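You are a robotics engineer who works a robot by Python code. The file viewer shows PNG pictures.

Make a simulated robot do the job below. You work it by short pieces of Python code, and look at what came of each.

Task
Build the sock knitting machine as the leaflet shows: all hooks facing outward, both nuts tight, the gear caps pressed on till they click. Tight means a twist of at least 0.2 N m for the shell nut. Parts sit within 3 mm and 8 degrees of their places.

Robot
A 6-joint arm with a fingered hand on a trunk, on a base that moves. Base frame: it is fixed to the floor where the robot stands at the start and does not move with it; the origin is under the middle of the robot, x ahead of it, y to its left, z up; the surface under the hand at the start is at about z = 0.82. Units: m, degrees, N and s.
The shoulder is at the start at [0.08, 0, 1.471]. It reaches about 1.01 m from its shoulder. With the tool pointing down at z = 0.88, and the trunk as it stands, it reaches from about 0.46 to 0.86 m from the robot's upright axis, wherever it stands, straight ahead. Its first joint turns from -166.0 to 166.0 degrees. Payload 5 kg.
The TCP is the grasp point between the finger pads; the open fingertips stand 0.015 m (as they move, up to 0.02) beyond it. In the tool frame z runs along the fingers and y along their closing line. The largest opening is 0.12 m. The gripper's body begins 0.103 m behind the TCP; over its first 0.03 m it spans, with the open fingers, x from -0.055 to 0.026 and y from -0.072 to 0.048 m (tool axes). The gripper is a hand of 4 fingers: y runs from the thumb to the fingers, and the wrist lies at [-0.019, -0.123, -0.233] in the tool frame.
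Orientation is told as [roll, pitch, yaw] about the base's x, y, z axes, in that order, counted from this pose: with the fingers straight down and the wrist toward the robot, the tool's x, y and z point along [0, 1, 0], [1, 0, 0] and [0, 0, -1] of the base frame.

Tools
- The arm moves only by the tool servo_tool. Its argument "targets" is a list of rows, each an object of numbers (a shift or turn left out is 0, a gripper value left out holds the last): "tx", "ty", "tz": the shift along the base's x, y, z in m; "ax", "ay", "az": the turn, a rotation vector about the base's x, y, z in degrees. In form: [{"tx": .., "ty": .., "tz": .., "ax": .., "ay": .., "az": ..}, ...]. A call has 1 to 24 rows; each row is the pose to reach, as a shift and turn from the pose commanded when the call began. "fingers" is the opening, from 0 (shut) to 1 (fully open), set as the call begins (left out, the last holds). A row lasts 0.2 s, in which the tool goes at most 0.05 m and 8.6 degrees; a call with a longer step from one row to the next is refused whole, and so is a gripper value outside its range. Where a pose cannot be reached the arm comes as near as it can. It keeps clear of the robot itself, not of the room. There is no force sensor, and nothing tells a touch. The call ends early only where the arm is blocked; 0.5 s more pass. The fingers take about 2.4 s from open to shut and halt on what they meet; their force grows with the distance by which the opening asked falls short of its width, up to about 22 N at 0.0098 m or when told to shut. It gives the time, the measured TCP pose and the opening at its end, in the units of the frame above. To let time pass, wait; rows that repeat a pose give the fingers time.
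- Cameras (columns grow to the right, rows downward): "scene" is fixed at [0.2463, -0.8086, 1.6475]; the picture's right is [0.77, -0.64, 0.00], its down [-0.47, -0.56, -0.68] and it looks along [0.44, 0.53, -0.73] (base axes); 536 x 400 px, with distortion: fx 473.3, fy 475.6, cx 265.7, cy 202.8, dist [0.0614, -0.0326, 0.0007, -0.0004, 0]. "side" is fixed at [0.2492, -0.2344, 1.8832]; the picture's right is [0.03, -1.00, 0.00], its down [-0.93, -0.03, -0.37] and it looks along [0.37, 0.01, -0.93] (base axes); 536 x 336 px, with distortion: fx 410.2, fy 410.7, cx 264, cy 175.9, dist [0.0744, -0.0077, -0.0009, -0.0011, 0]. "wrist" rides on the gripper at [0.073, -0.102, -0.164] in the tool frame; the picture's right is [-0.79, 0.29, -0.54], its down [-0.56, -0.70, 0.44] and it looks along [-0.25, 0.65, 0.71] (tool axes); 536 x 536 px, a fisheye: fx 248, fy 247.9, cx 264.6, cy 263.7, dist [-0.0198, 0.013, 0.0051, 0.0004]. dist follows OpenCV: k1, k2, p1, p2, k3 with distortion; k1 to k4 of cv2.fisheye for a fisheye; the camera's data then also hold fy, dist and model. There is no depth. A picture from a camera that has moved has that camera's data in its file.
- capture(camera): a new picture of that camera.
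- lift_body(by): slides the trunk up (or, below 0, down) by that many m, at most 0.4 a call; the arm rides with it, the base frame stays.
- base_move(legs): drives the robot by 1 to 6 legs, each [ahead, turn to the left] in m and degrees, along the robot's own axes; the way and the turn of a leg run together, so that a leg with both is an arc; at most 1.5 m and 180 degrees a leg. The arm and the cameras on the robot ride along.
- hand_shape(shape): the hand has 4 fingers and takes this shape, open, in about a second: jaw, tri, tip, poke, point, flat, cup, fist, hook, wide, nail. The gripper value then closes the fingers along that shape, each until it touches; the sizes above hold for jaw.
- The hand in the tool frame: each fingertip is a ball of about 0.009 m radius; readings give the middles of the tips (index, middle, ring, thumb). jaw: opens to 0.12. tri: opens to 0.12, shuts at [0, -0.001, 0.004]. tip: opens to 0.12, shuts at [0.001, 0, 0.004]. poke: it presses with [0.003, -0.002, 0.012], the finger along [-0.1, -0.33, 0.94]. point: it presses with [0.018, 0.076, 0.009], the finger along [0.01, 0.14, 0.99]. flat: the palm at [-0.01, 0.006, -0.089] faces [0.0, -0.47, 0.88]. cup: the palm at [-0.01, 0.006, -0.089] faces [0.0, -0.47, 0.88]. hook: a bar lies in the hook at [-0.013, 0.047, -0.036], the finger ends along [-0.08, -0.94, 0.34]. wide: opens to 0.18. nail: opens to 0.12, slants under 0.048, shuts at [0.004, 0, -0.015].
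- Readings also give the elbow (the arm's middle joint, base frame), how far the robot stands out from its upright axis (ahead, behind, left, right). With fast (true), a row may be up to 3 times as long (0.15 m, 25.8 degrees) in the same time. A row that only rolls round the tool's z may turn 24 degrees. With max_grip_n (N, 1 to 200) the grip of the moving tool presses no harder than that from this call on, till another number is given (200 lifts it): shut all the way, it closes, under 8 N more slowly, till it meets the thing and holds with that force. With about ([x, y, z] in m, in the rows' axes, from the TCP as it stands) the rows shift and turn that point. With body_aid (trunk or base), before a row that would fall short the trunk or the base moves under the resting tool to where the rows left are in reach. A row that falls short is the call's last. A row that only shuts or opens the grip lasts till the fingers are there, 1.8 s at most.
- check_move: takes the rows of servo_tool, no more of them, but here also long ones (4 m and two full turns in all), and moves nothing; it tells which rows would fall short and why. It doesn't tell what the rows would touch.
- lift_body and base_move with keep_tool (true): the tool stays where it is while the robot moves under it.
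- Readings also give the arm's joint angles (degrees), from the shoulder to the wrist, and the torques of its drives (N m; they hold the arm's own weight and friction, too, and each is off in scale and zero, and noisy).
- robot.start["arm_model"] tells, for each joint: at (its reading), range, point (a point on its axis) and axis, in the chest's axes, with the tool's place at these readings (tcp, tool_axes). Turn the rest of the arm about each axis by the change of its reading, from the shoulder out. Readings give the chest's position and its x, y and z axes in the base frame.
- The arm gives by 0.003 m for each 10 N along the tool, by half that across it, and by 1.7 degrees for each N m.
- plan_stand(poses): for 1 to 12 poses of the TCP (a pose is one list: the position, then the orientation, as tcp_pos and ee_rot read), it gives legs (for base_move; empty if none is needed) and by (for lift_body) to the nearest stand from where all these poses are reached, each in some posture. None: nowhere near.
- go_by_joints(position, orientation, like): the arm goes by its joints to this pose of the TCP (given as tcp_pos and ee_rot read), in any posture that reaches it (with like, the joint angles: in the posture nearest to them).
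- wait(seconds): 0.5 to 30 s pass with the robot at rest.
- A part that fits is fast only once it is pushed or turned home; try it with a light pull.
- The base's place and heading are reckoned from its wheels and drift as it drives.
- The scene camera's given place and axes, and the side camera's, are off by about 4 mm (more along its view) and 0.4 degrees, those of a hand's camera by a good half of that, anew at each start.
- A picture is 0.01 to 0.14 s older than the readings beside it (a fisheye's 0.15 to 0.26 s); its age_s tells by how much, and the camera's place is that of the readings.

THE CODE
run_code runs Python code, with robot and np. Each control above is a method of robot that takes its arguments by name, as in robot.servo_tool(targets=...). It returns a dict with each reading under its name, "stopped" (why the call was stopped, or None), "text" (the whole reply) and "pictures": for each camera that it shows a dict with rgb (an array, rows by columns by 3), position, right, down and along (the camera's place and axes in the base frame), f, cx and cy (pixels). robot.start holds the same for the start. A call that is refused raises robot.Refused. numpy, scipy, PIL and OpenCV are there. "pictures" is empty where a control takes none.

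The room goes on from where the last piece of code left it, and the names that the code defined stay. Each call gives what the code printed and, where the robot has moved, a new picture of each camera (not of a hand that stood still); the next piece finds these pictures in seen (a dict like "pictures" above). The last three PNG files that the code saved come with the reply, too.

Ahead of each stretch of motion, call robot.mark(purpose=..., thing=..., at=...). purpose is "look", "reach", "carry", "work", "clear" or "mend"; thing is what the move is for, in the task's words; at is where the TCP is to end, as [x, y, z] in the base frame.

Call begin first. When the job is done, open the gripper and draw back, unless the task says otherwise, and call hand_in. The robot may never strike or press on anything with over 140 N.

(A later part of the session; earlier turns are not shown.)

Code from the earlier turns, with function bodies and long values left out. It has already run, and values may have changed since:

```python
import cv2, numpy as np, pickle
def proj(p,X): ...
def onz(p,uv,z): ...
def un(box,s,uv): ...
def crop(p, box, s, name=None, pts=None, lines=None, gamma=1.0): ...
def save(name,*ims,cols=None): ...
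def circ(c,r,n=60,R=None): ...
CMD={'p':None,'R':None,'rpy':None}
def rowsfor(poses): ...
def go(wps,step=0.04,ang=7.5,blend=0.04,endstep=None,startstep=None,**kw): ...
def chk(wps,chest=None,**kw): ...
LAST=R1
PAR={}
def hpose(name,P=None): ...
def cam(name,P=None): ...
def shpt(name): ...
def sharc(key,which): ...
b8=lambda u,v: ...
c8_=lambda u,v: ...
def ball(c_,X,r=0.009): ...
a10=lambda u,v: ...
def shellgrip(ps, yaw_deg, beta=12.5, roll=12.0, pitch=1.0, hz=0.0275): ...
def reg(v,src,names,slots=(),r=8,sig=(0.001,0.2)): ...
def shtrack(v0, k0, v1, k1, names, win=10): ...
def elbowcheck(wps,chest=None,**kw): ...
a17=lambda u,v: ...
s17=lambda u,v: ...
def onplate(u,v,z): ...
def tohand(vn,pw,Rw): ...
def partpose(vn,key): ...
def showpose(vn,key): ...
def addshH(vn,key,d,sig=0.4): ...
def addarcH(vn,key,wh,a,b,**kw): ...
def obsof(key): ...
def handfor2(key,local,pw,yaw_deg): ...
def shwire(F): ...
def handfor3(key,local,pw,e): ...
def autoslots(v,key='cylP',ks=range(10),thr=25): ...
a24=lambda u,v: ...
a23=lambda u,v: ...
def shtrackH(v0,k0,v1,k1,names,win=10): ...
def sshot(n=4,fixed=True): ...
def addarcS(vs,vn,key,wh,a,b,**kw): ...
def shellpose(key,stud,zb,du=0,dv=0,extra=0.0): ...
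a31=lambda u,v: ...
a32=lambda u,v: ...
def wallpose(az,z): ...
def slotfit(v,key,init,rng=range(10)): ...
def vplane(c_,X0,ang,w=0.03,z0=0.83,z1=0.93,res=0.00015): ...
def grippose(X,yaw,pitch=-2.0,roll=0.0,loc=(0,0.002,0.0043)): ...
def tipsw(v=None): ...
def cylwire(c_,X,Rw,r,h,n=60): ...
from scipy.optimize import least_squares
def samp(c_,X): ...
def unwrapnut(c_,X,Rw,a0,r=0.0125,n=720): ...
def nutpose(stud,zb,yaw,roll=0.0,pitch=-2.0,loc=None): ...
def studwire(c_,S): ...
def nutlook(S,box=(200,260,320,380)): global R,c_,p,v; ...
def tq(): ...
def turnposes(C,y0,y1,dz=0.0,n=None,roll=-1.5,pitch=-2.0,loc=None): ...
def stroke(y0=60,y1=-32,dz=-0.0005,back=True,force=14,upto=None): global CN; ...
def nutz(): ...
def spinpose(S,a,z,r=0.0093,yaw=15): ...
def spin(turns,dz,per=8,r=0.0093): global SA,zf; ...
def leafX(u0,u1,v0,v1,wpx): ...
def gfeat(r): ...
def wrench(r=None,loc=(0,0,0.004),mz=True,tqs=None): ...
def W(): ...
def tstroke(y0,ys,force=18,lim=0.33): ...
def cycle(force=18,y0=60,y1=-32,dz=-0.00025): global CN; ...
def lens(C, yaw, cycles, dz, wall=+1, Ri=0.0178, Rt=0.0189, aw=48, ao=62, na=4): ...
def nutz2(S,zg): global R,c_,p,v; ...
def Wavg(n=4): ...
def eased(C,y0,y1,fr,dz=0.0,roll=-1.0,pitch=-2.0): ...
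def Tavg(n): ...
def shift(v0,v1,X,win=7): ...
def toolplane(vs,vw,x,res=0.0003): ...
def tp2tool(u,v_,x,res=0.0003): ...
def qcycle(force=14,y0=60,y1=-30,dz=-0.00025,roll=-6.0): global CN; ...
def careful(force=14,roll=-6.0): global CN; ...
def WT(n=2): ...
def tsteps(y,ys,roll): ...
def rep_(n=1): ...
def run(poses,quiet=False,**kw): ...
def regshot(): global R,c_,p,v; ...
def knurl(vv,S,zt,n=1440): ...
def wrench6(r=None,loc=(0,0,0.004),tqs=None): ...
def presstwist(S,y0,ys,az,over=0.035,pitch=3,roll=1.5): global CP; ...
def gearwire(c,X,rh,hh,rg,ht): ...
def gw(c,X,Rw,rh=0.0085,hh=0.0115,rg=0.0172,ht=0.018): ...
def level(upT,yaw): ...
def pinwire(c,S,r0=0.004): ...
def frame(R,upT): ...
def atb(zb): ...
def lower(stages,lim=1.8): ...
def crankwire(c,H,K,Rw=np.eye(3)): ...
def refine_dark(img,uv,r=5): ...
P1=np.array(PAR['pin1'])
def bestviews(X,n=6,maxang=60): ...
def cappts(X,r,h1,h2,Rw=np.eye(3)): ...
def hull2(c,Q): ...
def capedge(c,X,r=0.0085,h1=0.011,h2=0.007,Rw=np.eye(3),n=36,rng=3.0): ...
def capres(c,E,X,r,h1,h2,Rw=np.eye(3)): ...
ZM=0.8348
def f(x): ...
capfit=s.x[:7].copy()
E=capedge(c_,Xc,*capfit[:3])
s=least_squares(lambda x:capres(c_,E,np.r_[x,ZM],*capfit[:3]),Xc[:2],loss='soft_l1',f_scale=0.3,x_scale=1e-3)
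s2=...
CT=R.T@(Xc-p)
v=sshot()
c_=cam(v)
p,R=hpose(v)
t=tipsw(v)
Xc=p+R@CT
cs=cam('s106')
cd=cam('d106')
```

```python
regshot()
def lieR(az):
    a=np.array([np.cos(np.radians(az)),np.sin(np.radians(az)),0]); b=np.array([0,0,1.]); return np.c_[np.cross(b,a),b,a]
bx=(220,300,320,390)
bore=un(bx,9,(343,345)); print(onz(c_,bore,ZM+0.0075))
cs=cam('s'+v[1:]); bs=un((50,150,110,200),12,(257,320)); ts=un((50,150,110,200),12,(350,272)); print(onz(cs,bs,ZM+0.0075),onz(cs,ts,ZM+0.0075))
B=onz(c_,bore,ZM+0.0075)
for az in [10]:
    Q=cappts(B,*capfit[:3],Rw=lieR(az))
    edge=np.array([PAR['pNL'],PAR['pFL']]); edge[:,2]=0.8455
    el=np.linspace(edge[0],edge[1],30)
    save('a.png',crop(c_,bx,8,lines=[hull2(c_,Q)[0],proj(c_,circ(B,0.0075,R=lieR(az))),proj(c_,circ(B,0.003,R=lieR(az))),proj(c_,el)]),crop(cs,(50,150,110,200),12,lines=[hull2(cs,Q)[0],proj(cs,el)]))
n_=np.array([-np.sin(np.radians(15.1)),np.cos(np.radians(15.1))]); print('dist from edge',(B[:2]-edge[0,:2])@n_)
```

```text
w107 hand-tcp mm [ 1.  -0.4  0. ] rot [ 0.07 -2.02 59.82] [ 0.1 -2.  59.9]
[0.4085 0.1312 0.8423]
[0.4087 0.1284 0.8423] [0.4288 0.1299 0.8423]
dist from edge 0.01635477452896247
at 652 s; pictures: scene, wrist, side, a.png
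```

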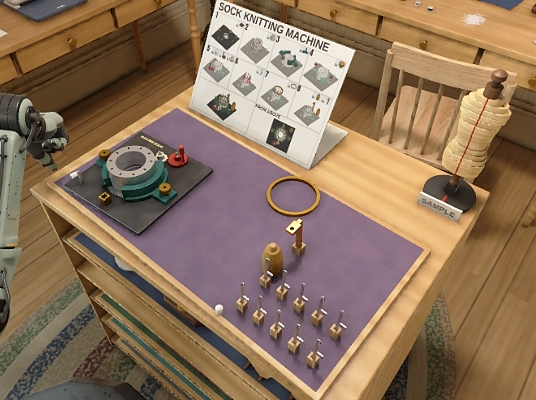

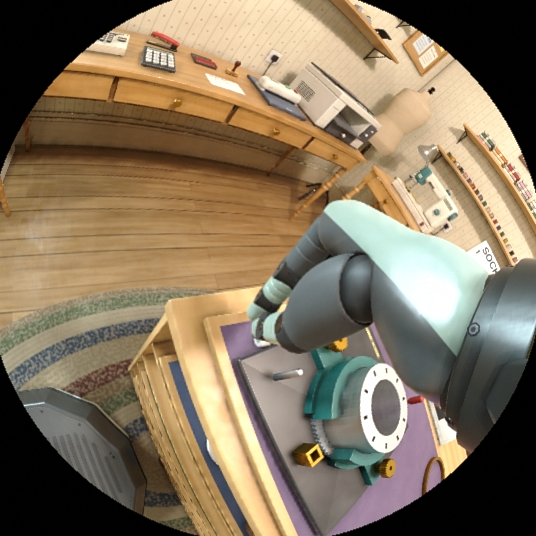

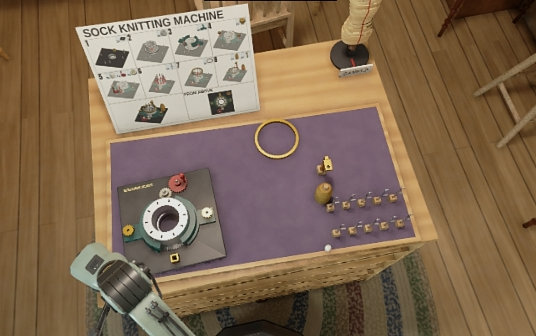

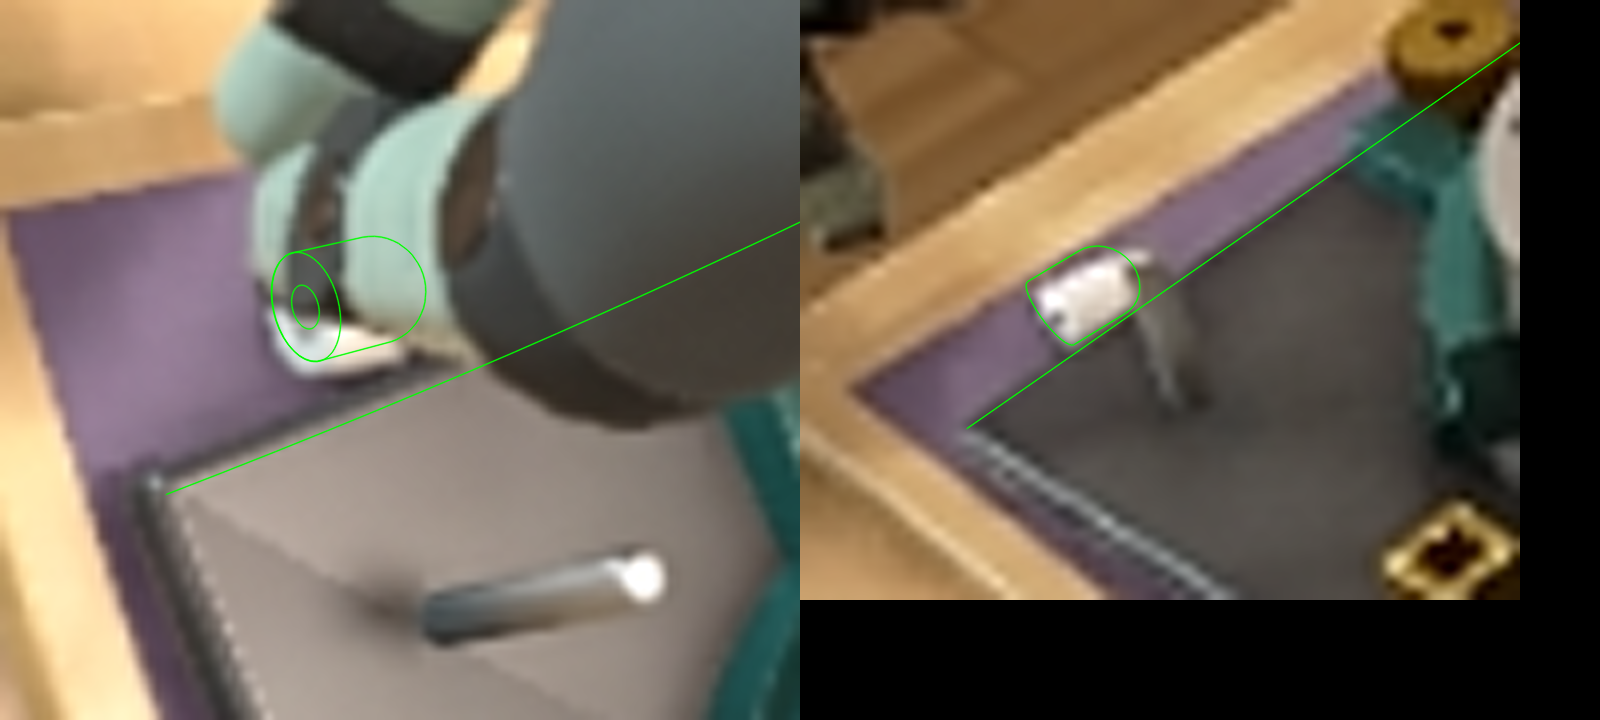

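```python
Cc=np.array([0.418,0.130,ZM+0.0097])
GL=grippose(Cc,8,roll=-20,loc=(0.001,-0.0003,0.004)); print(GL)
wp=[(GL[0]+[0,0,0.04],GL[1])]
print(chk(wp+[GL])); print(robot.check_move(targets=rowsfor(wp+[GL]))['text'])
print(elbowcheck(wp+[GL]))
for X in [(0.60,-0.20),(0.55,-0.22),(0.66,-0.16),(0.59,0.125)]:
    for yaw in [0,30,60,90]:
        ok=[]
        for rl in (-46,0,38):
            g=grippose(np.r_[X,ZM+0.01],yaw,roll=rl)
            ok.append('in reach' in robot.check_move(targets=rowsfor([(g[0]+[0,0,0.05],np.array([0,-2,yaw])),g]))['text'].split('\n')[0])
        print(X,yaw,ok)
```

```text
(array([0.4181, 0.1304, 0.8486]), array([-20.,  -2.,   8.]))
rows 10 max ik err 0.0 qmin [ -53.   -4.    0.  111.  -45. -107.   -9.] qmax [-33.   7.   0. 134.   6. -91.  35.] max dq 9.0
True
every row is in reach
fingertips at the last pose, as now bent (base frame): [[0.421, 0.133, 0.841], [0.411, 0.138, 0.904], [0.409, 0.121, 0.92], [0.411, 0.123, 0.846]]
elbow closest [ 0.1516 -0.1113  0.9489] beyond edge -0.232
None
(0.6, -0.2) 0 [True, True, True]
(0.6, -0.2) 30 [True, True, True]
(0.6, -0.2) 60 [True, True, True]
(0.6, -0.2) 90 [True, True, True]
(0.55, -0.22) 0 [True, True, True]
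(0.55, -0.22) 30 [True, True, True]
(0.55, -0.22) 60 [True, True, True]
(0.55, -0.22) 90 [True, True, True]
(0.66, -0.16) 0 [True, True, True]
(0.66, -0.16) 30 [True, True, True]
(0.66, -0.16) 60 [True, True, True]
(0.66, -0.16) 90 [True, True, True]
(0.59, 0.125) 0 [True, True, True]
(0.59, 0.125) 30 [True, True, True]
(0.59, 0.125) 60 [True, True, True]
(0.59, 0.125) 90 [True, True, True]
at 656 s; pictures: scene, wrist, side
```

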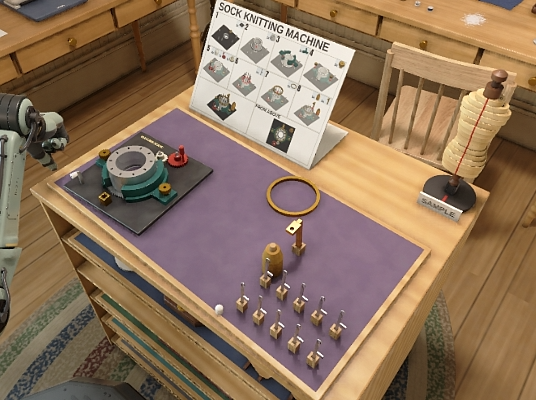

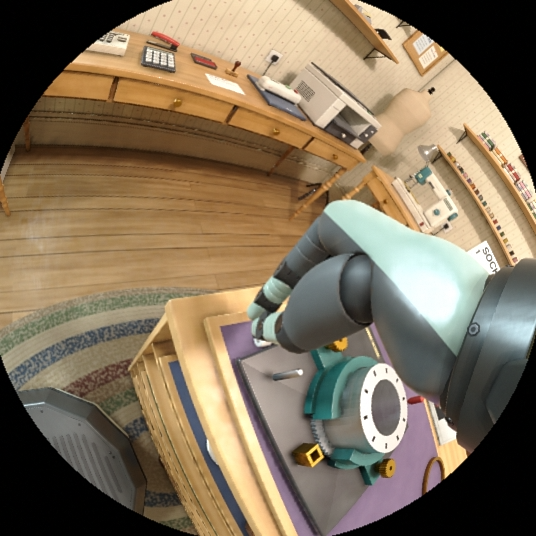

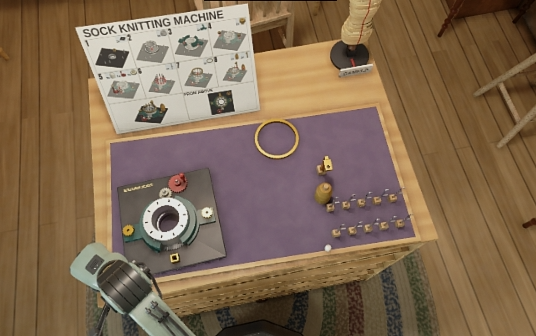

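```python
robot.mark(purpose='mend',thing='gear cap',at=[float(x) for x in GL[0]])
go([(GL[0]+[0,0,0.025],GL[1])],fingers=0.26,max_grip_n=4,endstep=0.006)
regshot(); t=tipsw(v); print(LAST['fingertips'])
save('a.png',crop(c_,(200,270,320,390),7,lines=[ball(c_,x) for x in t[[0,3]]]+[proj(c_,el)]))
```

```text
t 658.8 stop None tcp [0.4186, 0.1313, 0.8716] [-19.7, -2.2, 7.6] err mm [ 0.5  0.9 -2. ] w 0.0306 q [-53.0, 7.8, 0.0, 113.8, -45.1, -107.1, 32.4] tq [-0.32, 15.5, -0.17, 9.27, -0.84, 0.57, 0.06] chest z 1.3475
  TEXT: ["joints allow a turn about the tool's z of: [20.0, -90.0]"]
w108 hand-tcp mm [-0.4 -1.3  1. ] rot [-19.79  -2.02   7.64] [-19.7  -2.2   7.7]
[[0.001, 0.0242, 0.0051], [-0.0119, -0.0043, -0.0567], [-0.0328, -0.0081, -0.0664], [0.0005, -0.0253, 0.0032]]
at 659 s; pictures: scene, wrist, side, a.png
```

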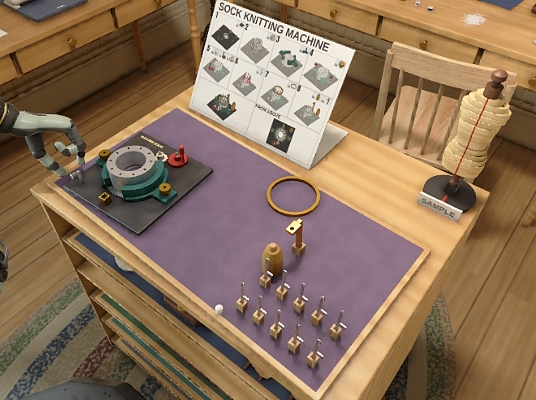

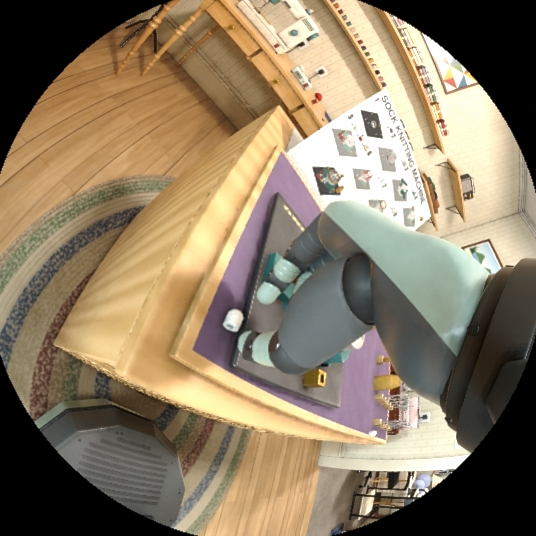

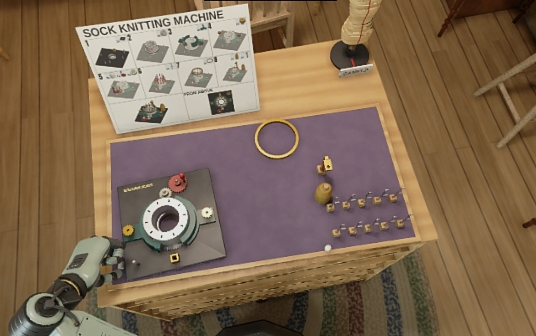

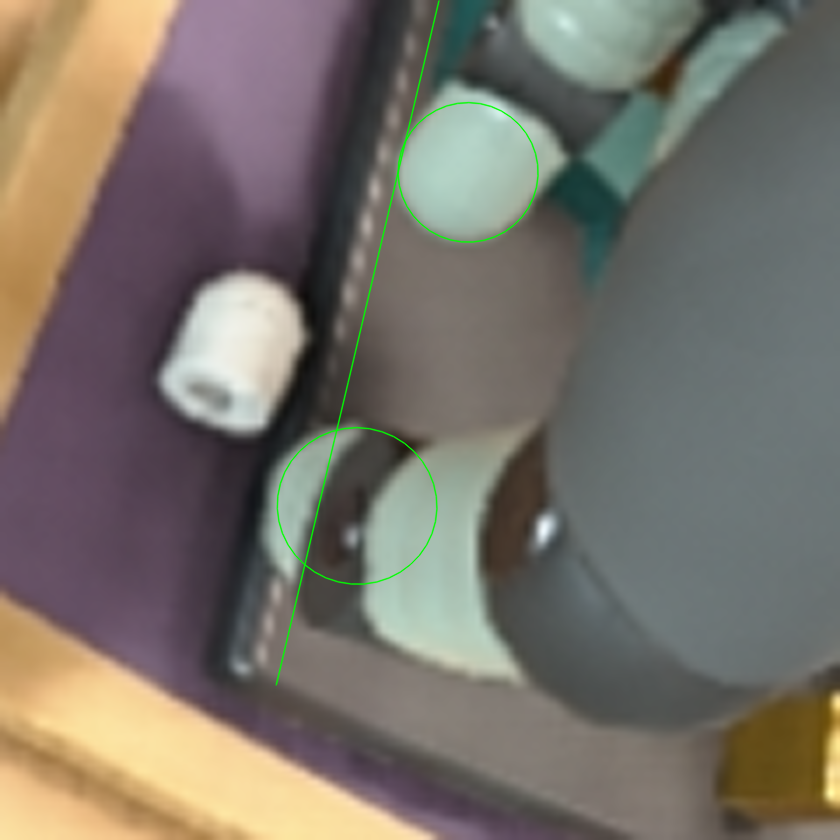

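```python
bx=(200,270,320,390)
bore=un(bx,7,(209,396)); B=onz(c_,bore,ZM+0.0075); print(B)
E=capedge(c_,B,*capfit[:3],Rw=lieR(5),rng=3)
s=least_squares(lambda x:np.r_[capres(c_,E,np.r_[x[:2],ZM+x[3]],x[3],x[4],x[5],lieR(x[2]*1e3)),2*(proj(c_,np.r_[x[:2],ZM+x[3]][None])[0]-bore)],np.r_[B[:2],0.005,capfit[:3]],loss='soft_l1',f_scale=0.3,x_scale=1e-3); print(s.x,np.std(s.fun))
B=np.r_[s.x[:2],ZM+s.x[3]]; az=s.x[2]*1e3; dims=s.x[3:]
ed=[onz(c_,un(bx,7,q),0.8455) for q in [(412,30),(340,330),(262,650)]]; print(ed)
eb=[onz(c_,un(bx,7,q),ZM) for q in [(372,20),(312,270),(212,660)]]; print(eb)
for q in ed+eb: print('B dist',(B[:2]-q[:2])@n_,'tip dist',((B+lieR(az)[:,2]*0.019)[:2]-q[:2])@n_)
bx2=(215,300,255,340)
save('a.png',crop(c_,bx2,18,pts=E,lines=[hull2(c_,cappts(B,*dims,Rw=lieR(az)))[0],proj(c_,circ(B,dims[0],R=lieR(az))),proj(c_,circ(B,0.003,R=lieR(az)))]),crop(c_,bx2,18,gamma=2.5))
```

```text
[0.407  0.1345 0.8423]
[0.4076 0.1337 0.004  0.0074 0.0114 0.0066] 0.2801531245050704
[array([0.4765, 0.1366, 0.8455]), array([0.4281, 0.1233, 0.8455]), array([0.3841, 0.1115, 0.8455])]
[array([0.4827, 0.1368, 0.8348]), array([0.4405, 0.1244, 0.8348]), array([0.3839, 0.1092, 0.8348])]
B dist 0.01510262344563377 tip dist 0.01143751514089508
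B dist 0.01536174183137033 tip dist 0.011696633526631637
B dist 0.01528931247812974 tip dist 0.011624204173391049
B dist 0.016558018395097743 tip dist 0.01289291009035905
B dist 0.01755623881414629 tip dist 0.013891130509407597
B dist 0.017436777799378328 tip dist 0.013771669494639637
at 659 s; pictures: a.png
```

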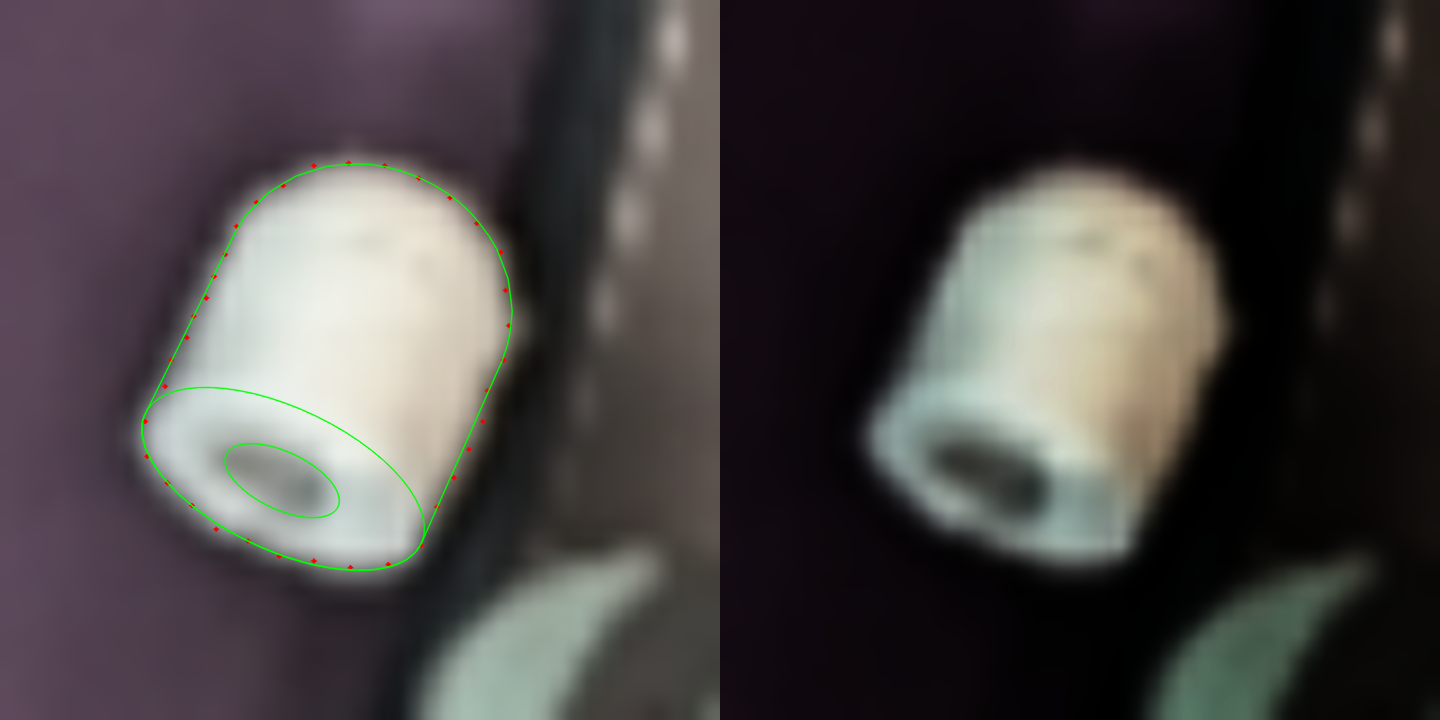

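```python
Cc=B+lieR(az)[:,2]*0.0095; Cc[2]=ZM+0.0092
tg,e_=grippose(Cc,11,roll=-20,loc=(0.001,-0.0003,0.004)); off=p-CMD['p']; print(off); tg=tg-off*np.array([0.7,0.7,0.7]); w00=W()
go([(tg+[0,0,0.014],e_),(tg,e_)],step=0.008,blend=0.003,endstep=0.003)
regshot(); print(W(),w00); t=tipsw(v); print(t[[0,3]],t[[0,3]].mean(0),Cc)
E=capedge(c_,B,*dims,Rw=lieR(az),rng=3)
save('a.png',crop(c_,(215,270,315,370),8,pts=E,lines=[hull2(c_,cappts(B,*dims,Rw=lieR(az)))[0]]+[ball(c_,x) for x in t[[0,3]]]))
```

```text
[ 0.0002  0.0007 -0.0015]
t 660.5 stop None tcp [0.4168, 0.1348, 0.8487] [-19.9, -2.0, 10.8] err mm [-0.2  0.5 -0.5] w 0.0306 q [-53.2, 6.0, 0.0, 111.7, -43.4, -102.7, 33.1] tq [0.57, 13.74, -0.06, 8.24, -0.58, 0.58, 0.14] chest z 1.3476
  TEXT: ["joints allow a turn about the tool's z of: [30.0, -100.0]"]
w109 hand-tcp mm [-0.9  0.1 -0.3] rot [-19.95  -1.83  10.59] [-19.8  -1.9  10.7]
[ 1.44 -0.55 -6.33 -0.17] [ 1.14 -0.55 -4.44 -0.08]
[[0.4406 0.1386 0.8442]
 [0.3919 0.1297 0.8445]] [0.4162 0.1342 0.8444] [0.4171 0.1344 0.844 ]
at 661 s; pictures: scene, wrist, side, a.png
```

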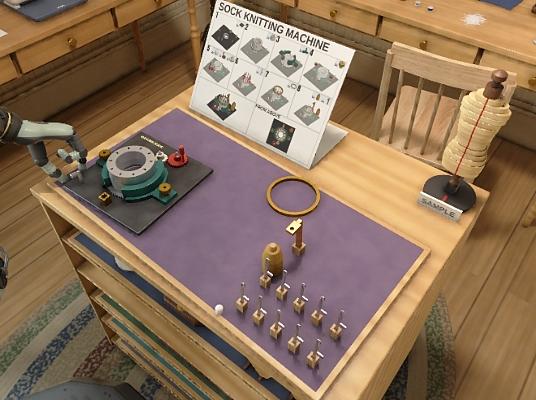

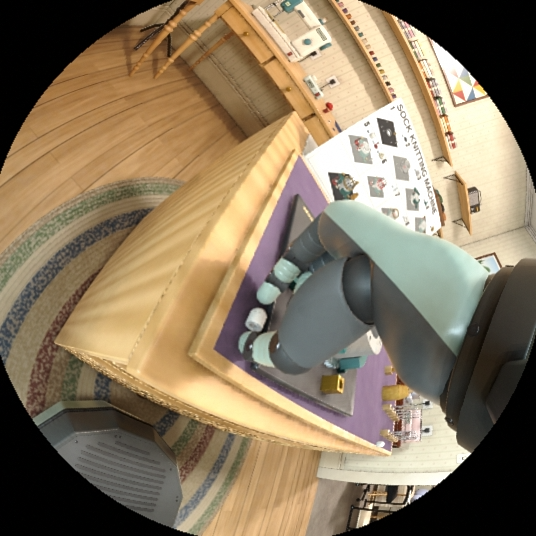

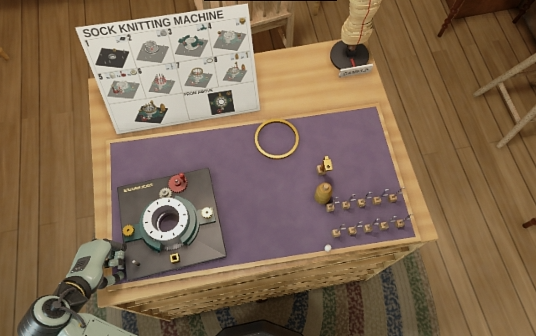

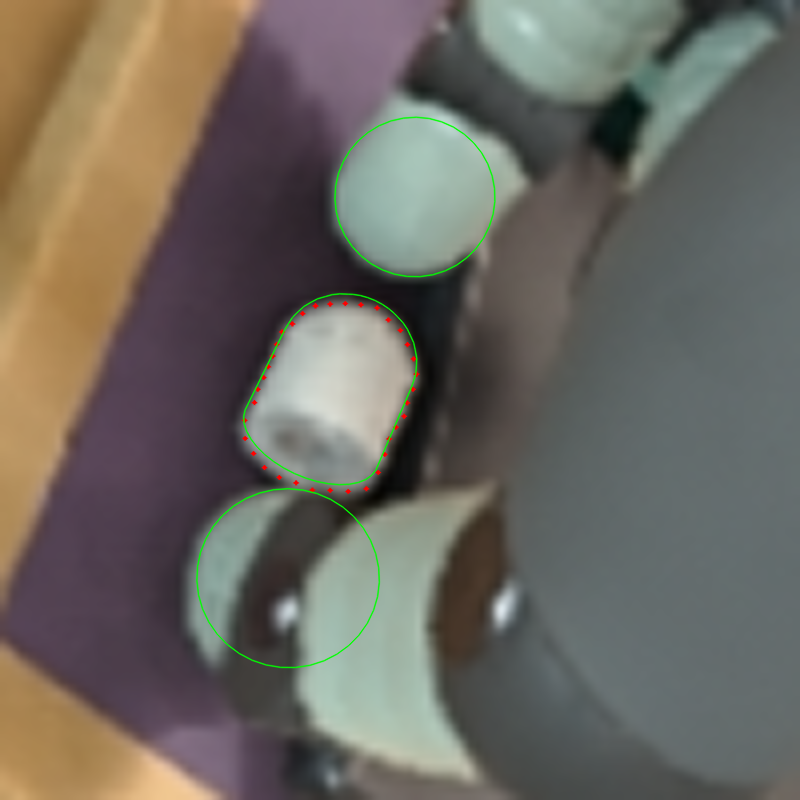

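```python
run([(CMD['p'],CMD['rpy'])],fingers=0.0,max_grip_n=3)
v=sshot(); c_=cam(v); p,R=hpose(v); t=tipsw(v); print(LAST['fingertips'],LAST['grip_width'],W())
save('a.png',crop(c_,(215,270,315,370),8,lines=[ball(c_,x) for x in t[[0,3]]]))
```

```text
t 662.5 stop None tcp [0.4165, 0.1347, 0.8485] [-19.9, -1.9, 10.7] err mm [-0.5  0.4 -0.7] w 0.0106 q [-53.2, 6.0, 0.0, 111.7, -43.4, -102.8, 33.1] tq [0.52, 13.75, -0.48, 9.03, -0.77, 0.75, 0.15] chest z 1.3475
  TEXT: ["joints allow a turn about the tool's z of: [30.0, -100.0]"]
w110 hand-tcp mm [-1.   0.1 -0.3] rot [-19.98  -1.94  10.58] [-19.9  -2.   10.6]
[[0.0018, 0.0124, 0.0051], [-0.011, -0.0041, -0.0619], [-0.0339, -0.0069, -0.0723], [-0.001, -0.0173, 0.003]] 0.0107 [ 2.05 -0.38 -6.47 -0.14]
at 663 s; pictures: scene, wrist, side, a.png
```

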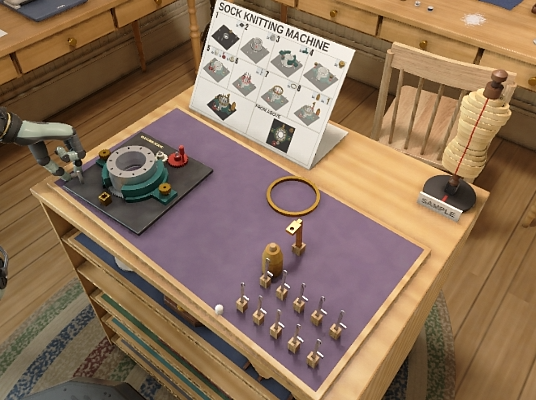

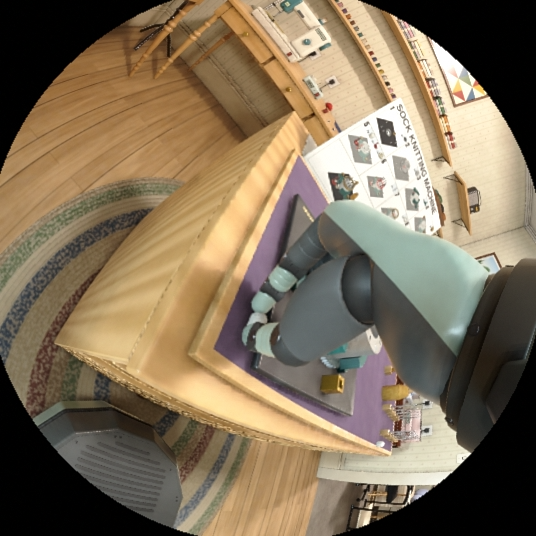

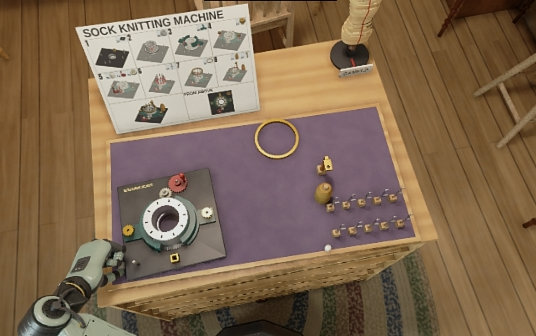

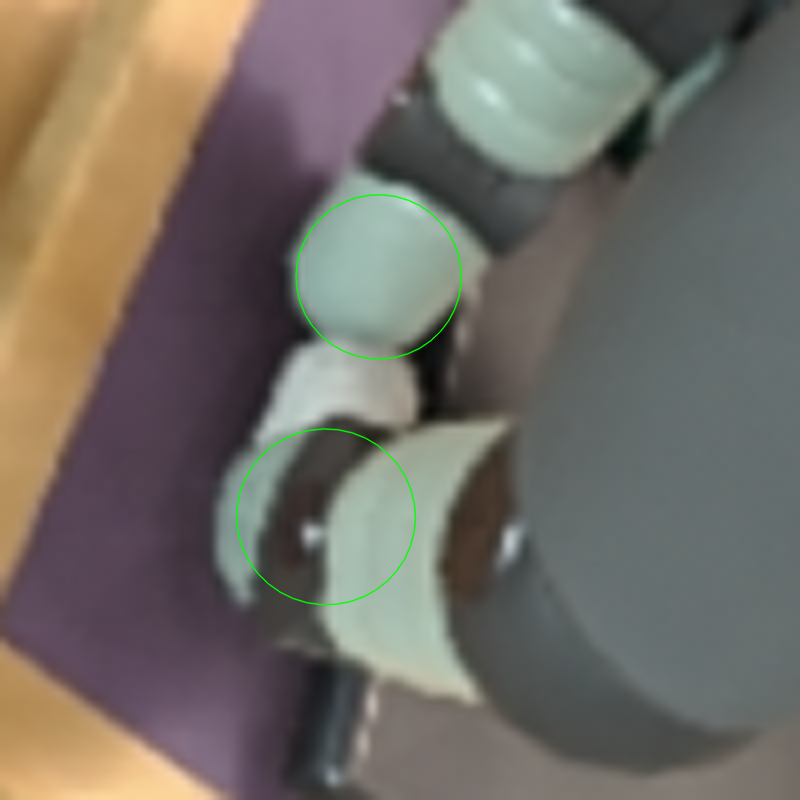

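```python
S=np.array([0.66,-0.19,ZM+0.0093])
for yaw in [-70,-60,-50,-40,-30]:
    ok=[]
    for rl in (-38,0,36):
        g=grippose(S,yaw,roll=rl)
        ok.append(robot.check_move(targets=rowsfor([(S+[0,0,0.07],np.array([0,-2,yaw+80])),(g[0]+[0,0,0.05],np.array([0,-2,yaw])),g]))['text'].split('\n')[0][:40])
    print(yaw,ok)
go([(CMD['p']+[0,0,0.03],CMD['rpy'])],step=0.012,startstep=0.004)
v=sshot(); c_=cam(v); p,R=hpose(v); t=tipsw(v); print(LAST['fingertips'],LAST['grip_width'],W())
save('a.png',crop(c_,(215,270,315,370),8,lines=[ball(c_,x) for x in t[[0,3]]]))
```

```text
-70 ['would fall short: row 3 (row 3: joint 5 ', 'every row is in reach', 'every row is in reach']
-60 ['every row is in reach', 'every row is in reach', 'every row is in reach']
-50 ['every row is in reach', 'every row is in reach', 'every row is in reach']
-40 ['every row is in reach', 'every row is in reach', 'every row is in reach']
-30 ['every row is in reach', 'every row is in reach', 'every row is in reach']
t 664.5 stop None tcp [0.4152, 0.1346, 0.8775] [-19.8, -2.0, 10.6] err mm [-1.8  0.3 -1.7] w 0.0 q [-53.3, 7.6, 0.0, 114.9, -44.3, -106.3, 29.7] tq [0.28, 15.83, -0.3, 8.9, -0.78, 0.69, 0.05] chest z 1.3475
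  TEXT: ["joints allow a turn about the tool's z of: [20.0, -80.0]"]
w111 hand-tcp mm [ 0.5  0.8 -0. ] rot [-19.9   -1.94  10.7 ] [-19.9  -2.   10.6]
[[0.0038, 0.0055, 0.0056], [-0.0114, -0.0038, -0.0581], [-0.0334, -0.0096, -0.0683], [-0.0002, -0.0091, 0.004]] 0.0 [ 0.96 -0.22 -4.   -0.14]
at 665 s; pictures: scene, wrist, side, a.png
```

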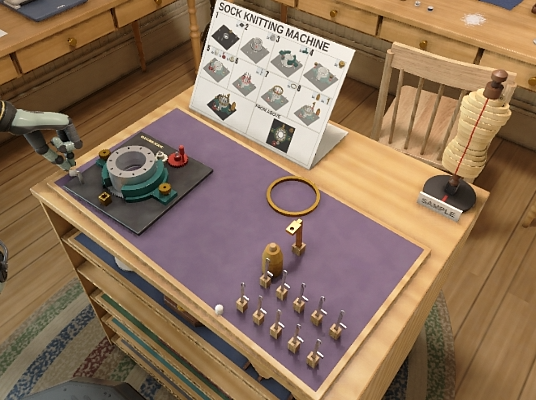

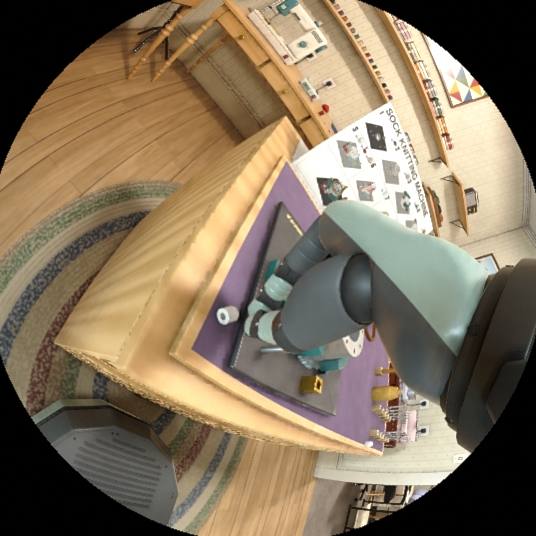

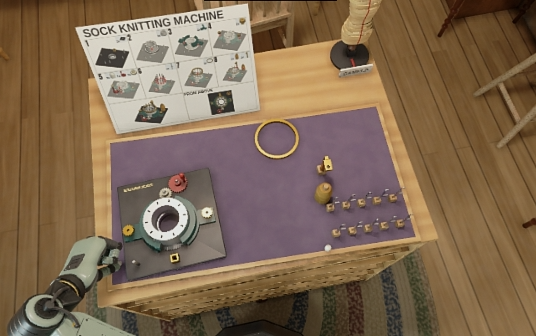

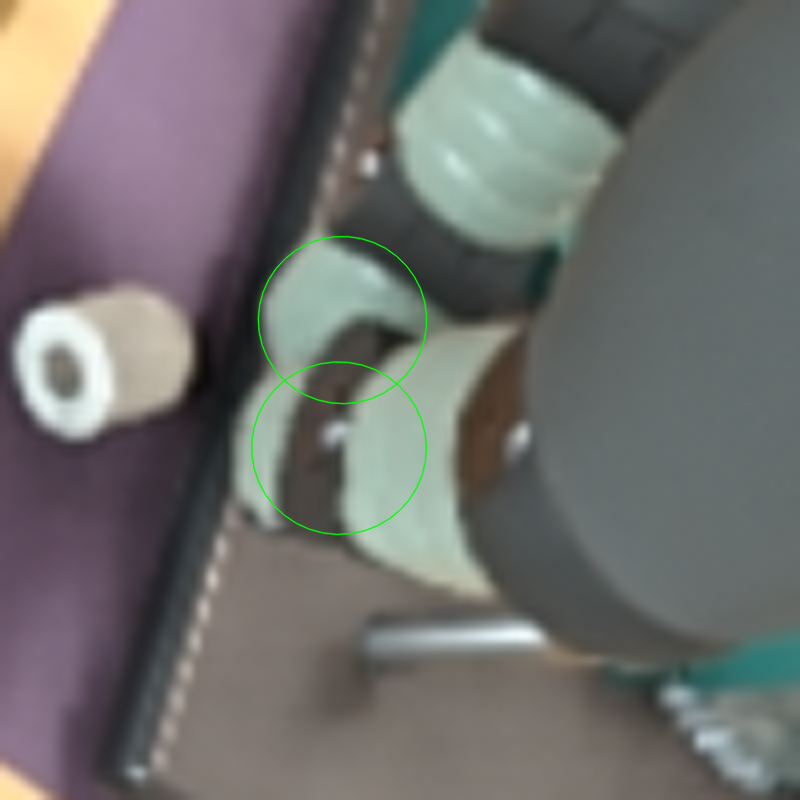

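```python
c9,c10,c11=cam('w109'),cam('w110'),cam('w111')
bx=(235,295,285,345)
p9,R9=hpose('w109')
E=capedge(c9,B,*dims,Rw=lieR(az),rng=3)
s=least_squares(lambda x:capres(c9,E,np.r_[x[:2],ZM+dims[0]],*dims,lieR(x[2]*1e3)),np.r_[B[:2],0.004],loss='soft_l1',f_scale=0.3,x_scale=1e-3); B9=np.r_[s.x[:2],ZM+dims[0]]; az9=s.x[2]*1e3; print(B9,az9,R9.T@(B9-p9),R9.T@(B9+lieR(az9)[:,2]*0.018-p9))
BT=R9.T@(B9-p9); RT=R9.T@lieR(az9)
p10,R10=hpose('w110')
L=[hull2(c10,cappts(p10+R10@(BT+[0,d,0]),*dims,Rw=R10@RT))[0] for d in (0,)]
save('a.png',crop(c9,bx,14),crop(c10,bx,14,lines=L))
bx=(205,290,255,340)
bore=un((215,270,315,370),8,(63,370)); B=onz(c11,bore,ZM+0.0074); print(B)
E=capedge(c11,B,*dims,Rw=lieR(-55),rng=3.5)
s=least_squares(lambda x:np.r_[capres(c11,E,np.r_[x[:2],ZM+dims[0]],*dims,lieR(x[2]*1e3)),2*(proj(c11,np.r_[x[:2],ZM+dims[0]][None])[0]-bore)],np.r_[B[:2],-0.055],loss='soft_l1',f_scale=0.3,x_scale=1e-3); print(s.x,np.std(s.fun))
B=np.r_[s.x[:2],ZM+dims[0]]; az=s.x[2]*1e3
save('b.png',crop(c11,bx,14,pts=E,lines=[hull2(c11,cappts(B,*dims,Rw=lieR(az)))[0],proj(c11,circ(B,dims[0],R=lieR(az)))]),crop(c11,bx,14))
```

```text
[0.4066 0.1331 0.8422] 5.817754223295834 [ 0.0021 -0.0102  0.0056] [0.0009 0.0077 0.0067]
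[0.4091 0.146  0.8422]
[ 0.409   0.1459 -0.0331] 0.22689404760907875
at 665 s; pictures: a.png, b.png
```

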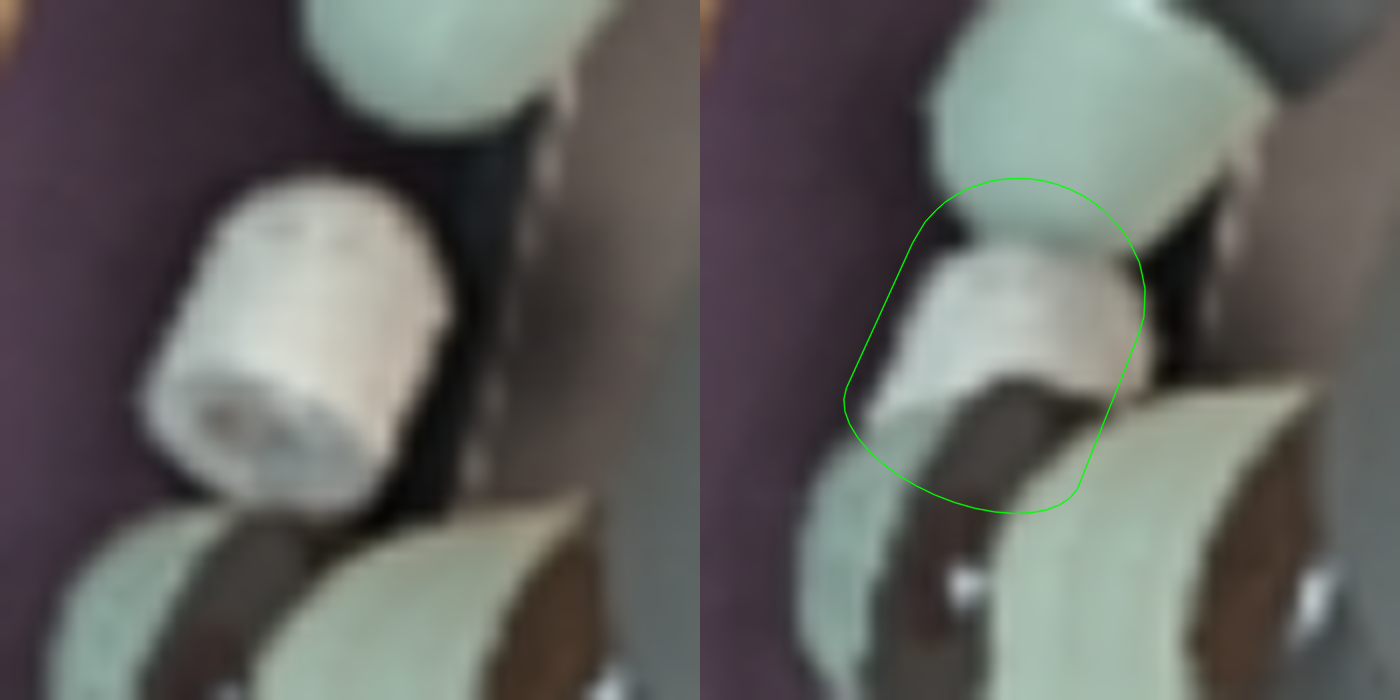

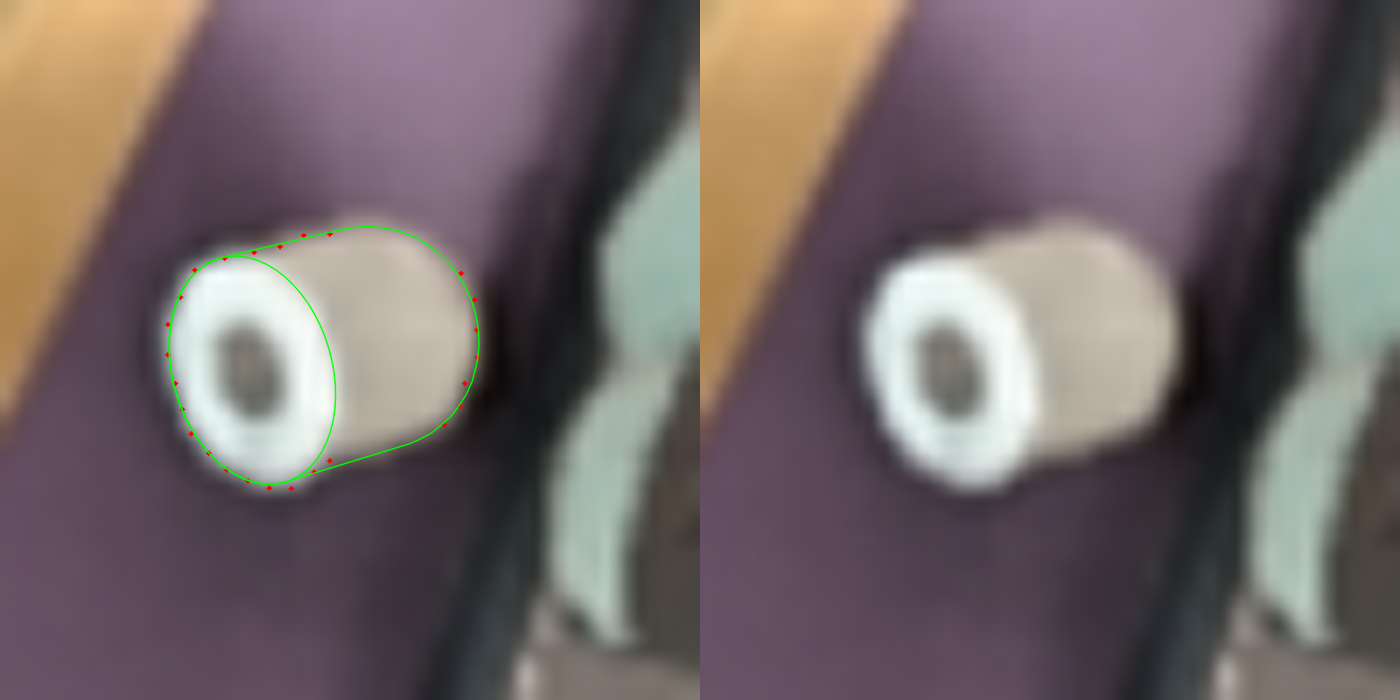

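```python
Xm=onz(cam('w104'),un((200,270,320,390),6,(170,298)),ZM); print(Xm)
vs=['w28','w66','w71','w104','w105','w107','w108','w109','w111','s111','d103','w81']
ims=[];BX={}
for k in vs:
    c=cam(k); u=np.round(proj(c,Xm[None])[0]).astype(int); BX[k]=(u[0]-12,u[1]-12,u[0]+12,u[1]+12)
    ims.append(crop(c,BX[k],15,pts=proj(c,Xm[None])))
save('a.png',*ims,cols=4)
```

```text
[0.3694 0.1459 0.8348]
at 665 s; pictures: a.png
```

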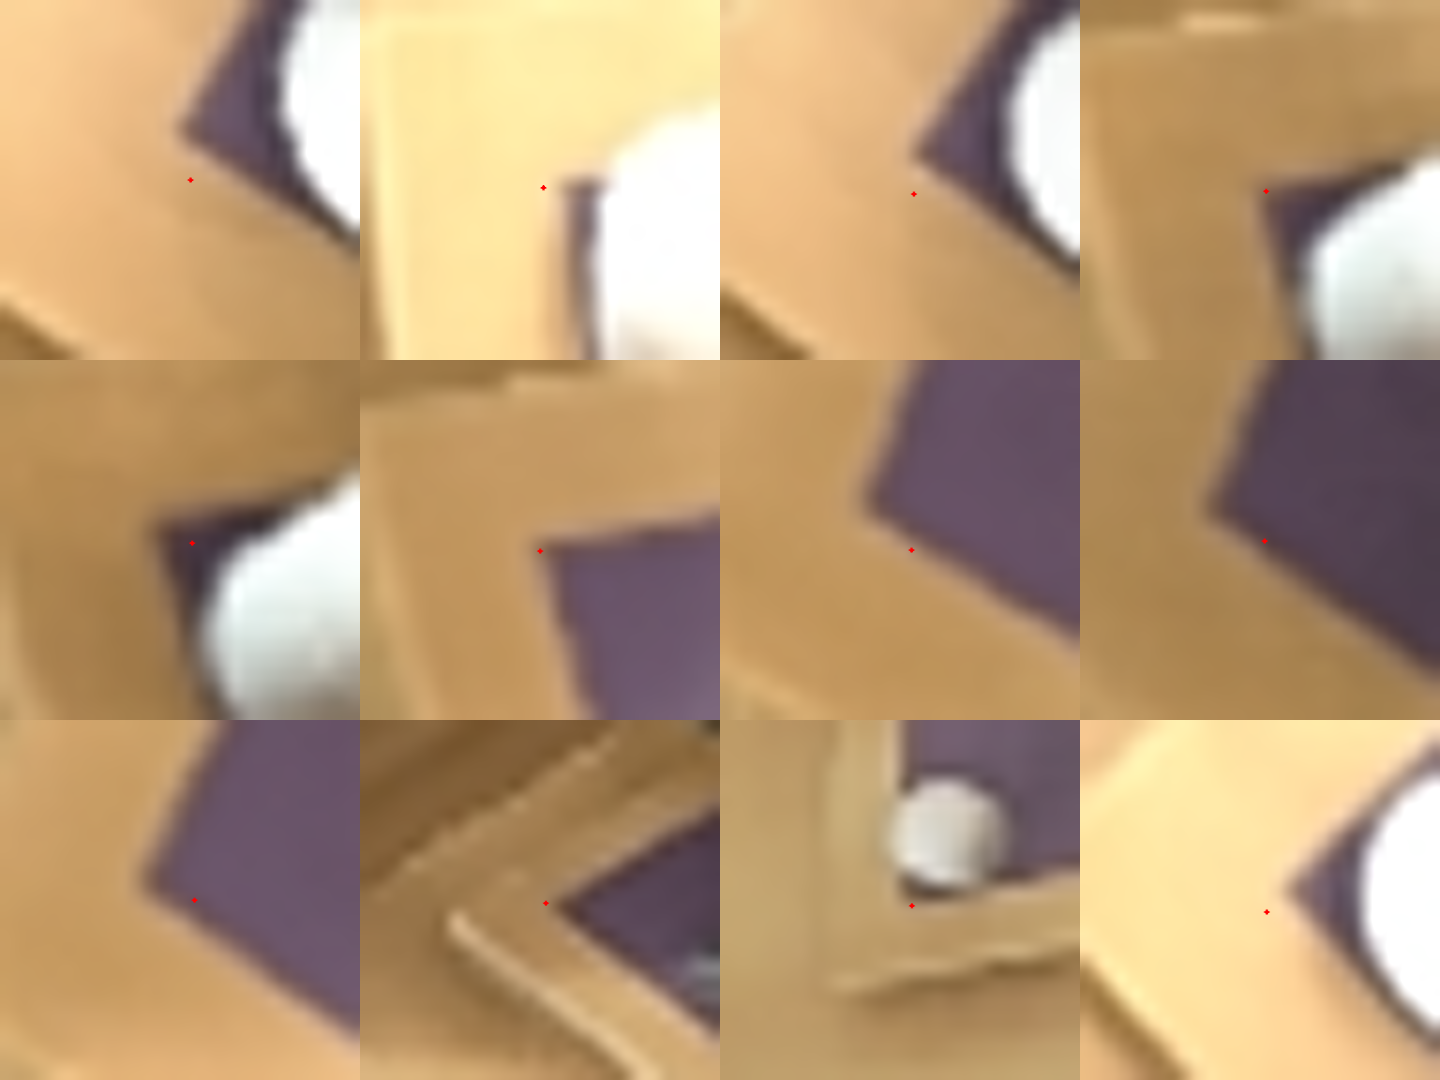

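```python
pk={'w28':(176,130),'w66':(202,180),'w71':(192,155),'w104':(176,190),'w105':(150,162),'w107':(175,180),'w108':(140,145),'w109':(123,150),'w111':(138,165),'s111':(190,185),'d103':(183,180),'w81':(205,170)}
def trils(obs,X0):
    f=lambda X:np.concatenate([(proj(c,X[None])[0]-uv)*np.linalg.norm(X-c['position'])/ (c['f'] if np.isscalar(c['f']) else c['f'][0])*1e3*w for c,uv,w in obs])
    s=least_squares(f,X0,x_scale=1e-3); return s.x,s.fun.reshape(-1,2)
obs=[(cam(k),np.array(un(BX[k],15,q)),1.0 if k[0]=='w' else 0.5) for k,q in pk.items()]
X,r_=trils(obs,Xm); print(X); print(dict(zip(pk,r_.round(1).tolist())))
for k in pk: print(k,cam(k)['position'].round(3))
X,r_=trils(obs[3:9],Xm); print(X,r_.round(1).tolist())
```

```text
[0.3704 0.1475 0.8312]
{'w28': [-0.3, 0.1], 'w66': [-0.0, 0.4], 'w71': [-0.7, -0.1], 'w104': [-0.3, -0.4], 'w105': [1.3, 0.9], 'w107': [-0.4, 0.2], 'w108': [0.0, 0.7], 'w109': [0.2, -0.2], 'w111': [0.5, -1.0], 's111': [0.4, 0.5], 'd103': [0.7, 0.2], 'w81': [-1.1, -0.4]}
w28 [0.376 0.172 1.017]
w66 [0.378 0.061 1.042]
w71 [0.366 0.163 1.035]
w104 [0.265 0.082 1.034]
w105 [0.261 0.083 1.01 ]
w107 [0.262 0.082 1.058]
w108 [0.296 0.241 0.998]
w109 [0.289 0.238 0.975]
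w111 [0.288 0.238 1.004]
s111 [ 0.241 -0.803  1.644]
d103 [ 0.246 -0.232  1.886]
w81 [0.372 0.127 1.06 ]
[0.3701 0.1477 0.8312] [[-0.5, -0.6], [1.1, 0.7], [-0.7, -0.0], [-0.2, 0.8], [-0.0, -0.1], [0.3, -0.9]]
at 665 s; pictures: none, as the robot has not moved
```

```python
ZM=0.8312
vsA=['w28','w26','w71','w74','w66','w81','w72','w104','w105']; vsB=['w63','w62','w64','w49','w51','w88']
XA=np.array([0.3795,0.1395,ZM]); XB=np.array([0.4725,-0.3885,ZM]); d0=(0.0075,0.012,0.007)
CA={k:cam(k) for k in vsA+vsB}
for it in range(2):
    EA={k:capedge(CA[k],XA,*d0) for k in vsA}; EB={k:capedge(CA[k],XB,*d0) for k in vsB}
    def f(x):
        out=[]; i=0
        for E_,X in [(EA,np.r_[x[3:5],x[7]]),(EB,np.r_[x[5:7],x[8]])]:
            for k,E in E_.items():
                o=x[9+2*i:11+2*i]; i+=1
                out+=list(capres(CA[k],E+o,X,*x[:3]))+list(o*1.0)
        return np.array(out)
    n2=2*(len(vsA)+len(vsB))
    s=least_squares(f,np.r_[d0,XA[:2],XB[:2],ZM,ZM,np.zeros(n2)],loss='soft_l1',f_scale=0.3,x_scale=np.r_[[1e-3]*9,[1]*n2])
    print(s.x[:9],np.std(s.fun)); XA=np.r_[s.x[3:5],s.x[7]]; XB=np.r_[s.x[5:7],s.x[8]]; d0=tuple(s.x[:3])
print(s.x[9:].reshape(-1,2).round(1).tolist())
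dims=np.array([0.0075,0.0117,0.0067])
B=onz(c11,bore,ZM+dims[0]); E=capedge(c11,B,*dims,Rw=lieR(-33),rng=3.)
s=least_squares(lambda x:np.r_[capres(c11,E,np.r_[x[:2],ZM+dims[0]],*dims,lieR(x[2]*1e3)),2*(proj(c11,np.r_[x[:2],ZM+dims[0]][None])[0]-bore)],np.r_[B[:2],-0.033],loss='soft_l1',f_scale=0.3,x_scale=1e-3); print(s.x,np.std(s.fun))
B=np.r_[s.x[:2],ZM+dims[0]]; az=s.x[2]*1e3
eb=[onz(c11,un((215,270,315,370),8,q),ZM) for q in [(345,20),(255,290),(112,765)]]; et=[onz(c11,un((215,270,315,370),8,q),0.8455) for q in [(378,20),(305,250),(150,760)]]
print(eb,et); print([ (B[:2]-q[:2])@n_ for q in eb+et])
cs=cam('s111'); save('a.png',crop(cs,(50,150,110,200),12,lines=[hull2(cs,cappts(B,*dims,Rw=lieR(az)))[0]]))
```

```text
[ 0.0075  0.0123  0.0062  0.3807  0.1391  0.4731 -0.3876  0.8326  0.8318] 0.5203398041202957
[ 0.0075  0.0123  0.0062  0.3807  0.1391  0.4731 -0.3875  0.8328  0.8318] 0.38221643410555667
[[0.5, 0.1], [-0.7, -1.2], [-0.0, 0.3], [-0.2, 0.1], [0.2, 0.4], [-0.4, -0.2], [-0.5, 0.0], [0.7, -0.4], [2.4, 0.8], [-0.1, 0.2], [-0.5, 0.0], [0.5, -0.1], [-0.0, -0.6], [0.8, -0.2], [-0.1, 0.4]]
[ 0.4116  0.144  -0.033 ] 0.20731815142999307
[array([0.4975, 0.1333, 0.8312]), array([0.4507, 0.1222, 0.8312]), array([0.3852, 0.1045, 0.8312])] [array([0.486 , 0.1376, 0.8455]), array([0.4483, 0.1285, 0.8455]), array([0.3811, 0.1114, 0.8455])]
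[np.float64(0.03266305085852023), np.float64(0.031197652325394853), np.float64(0.031220982435106927), np.float64(0.02557488928682046), np.float64(0.024496439060075065), np.float64(0.023534491788021555)]
at 665 s; pictures: a.png
```

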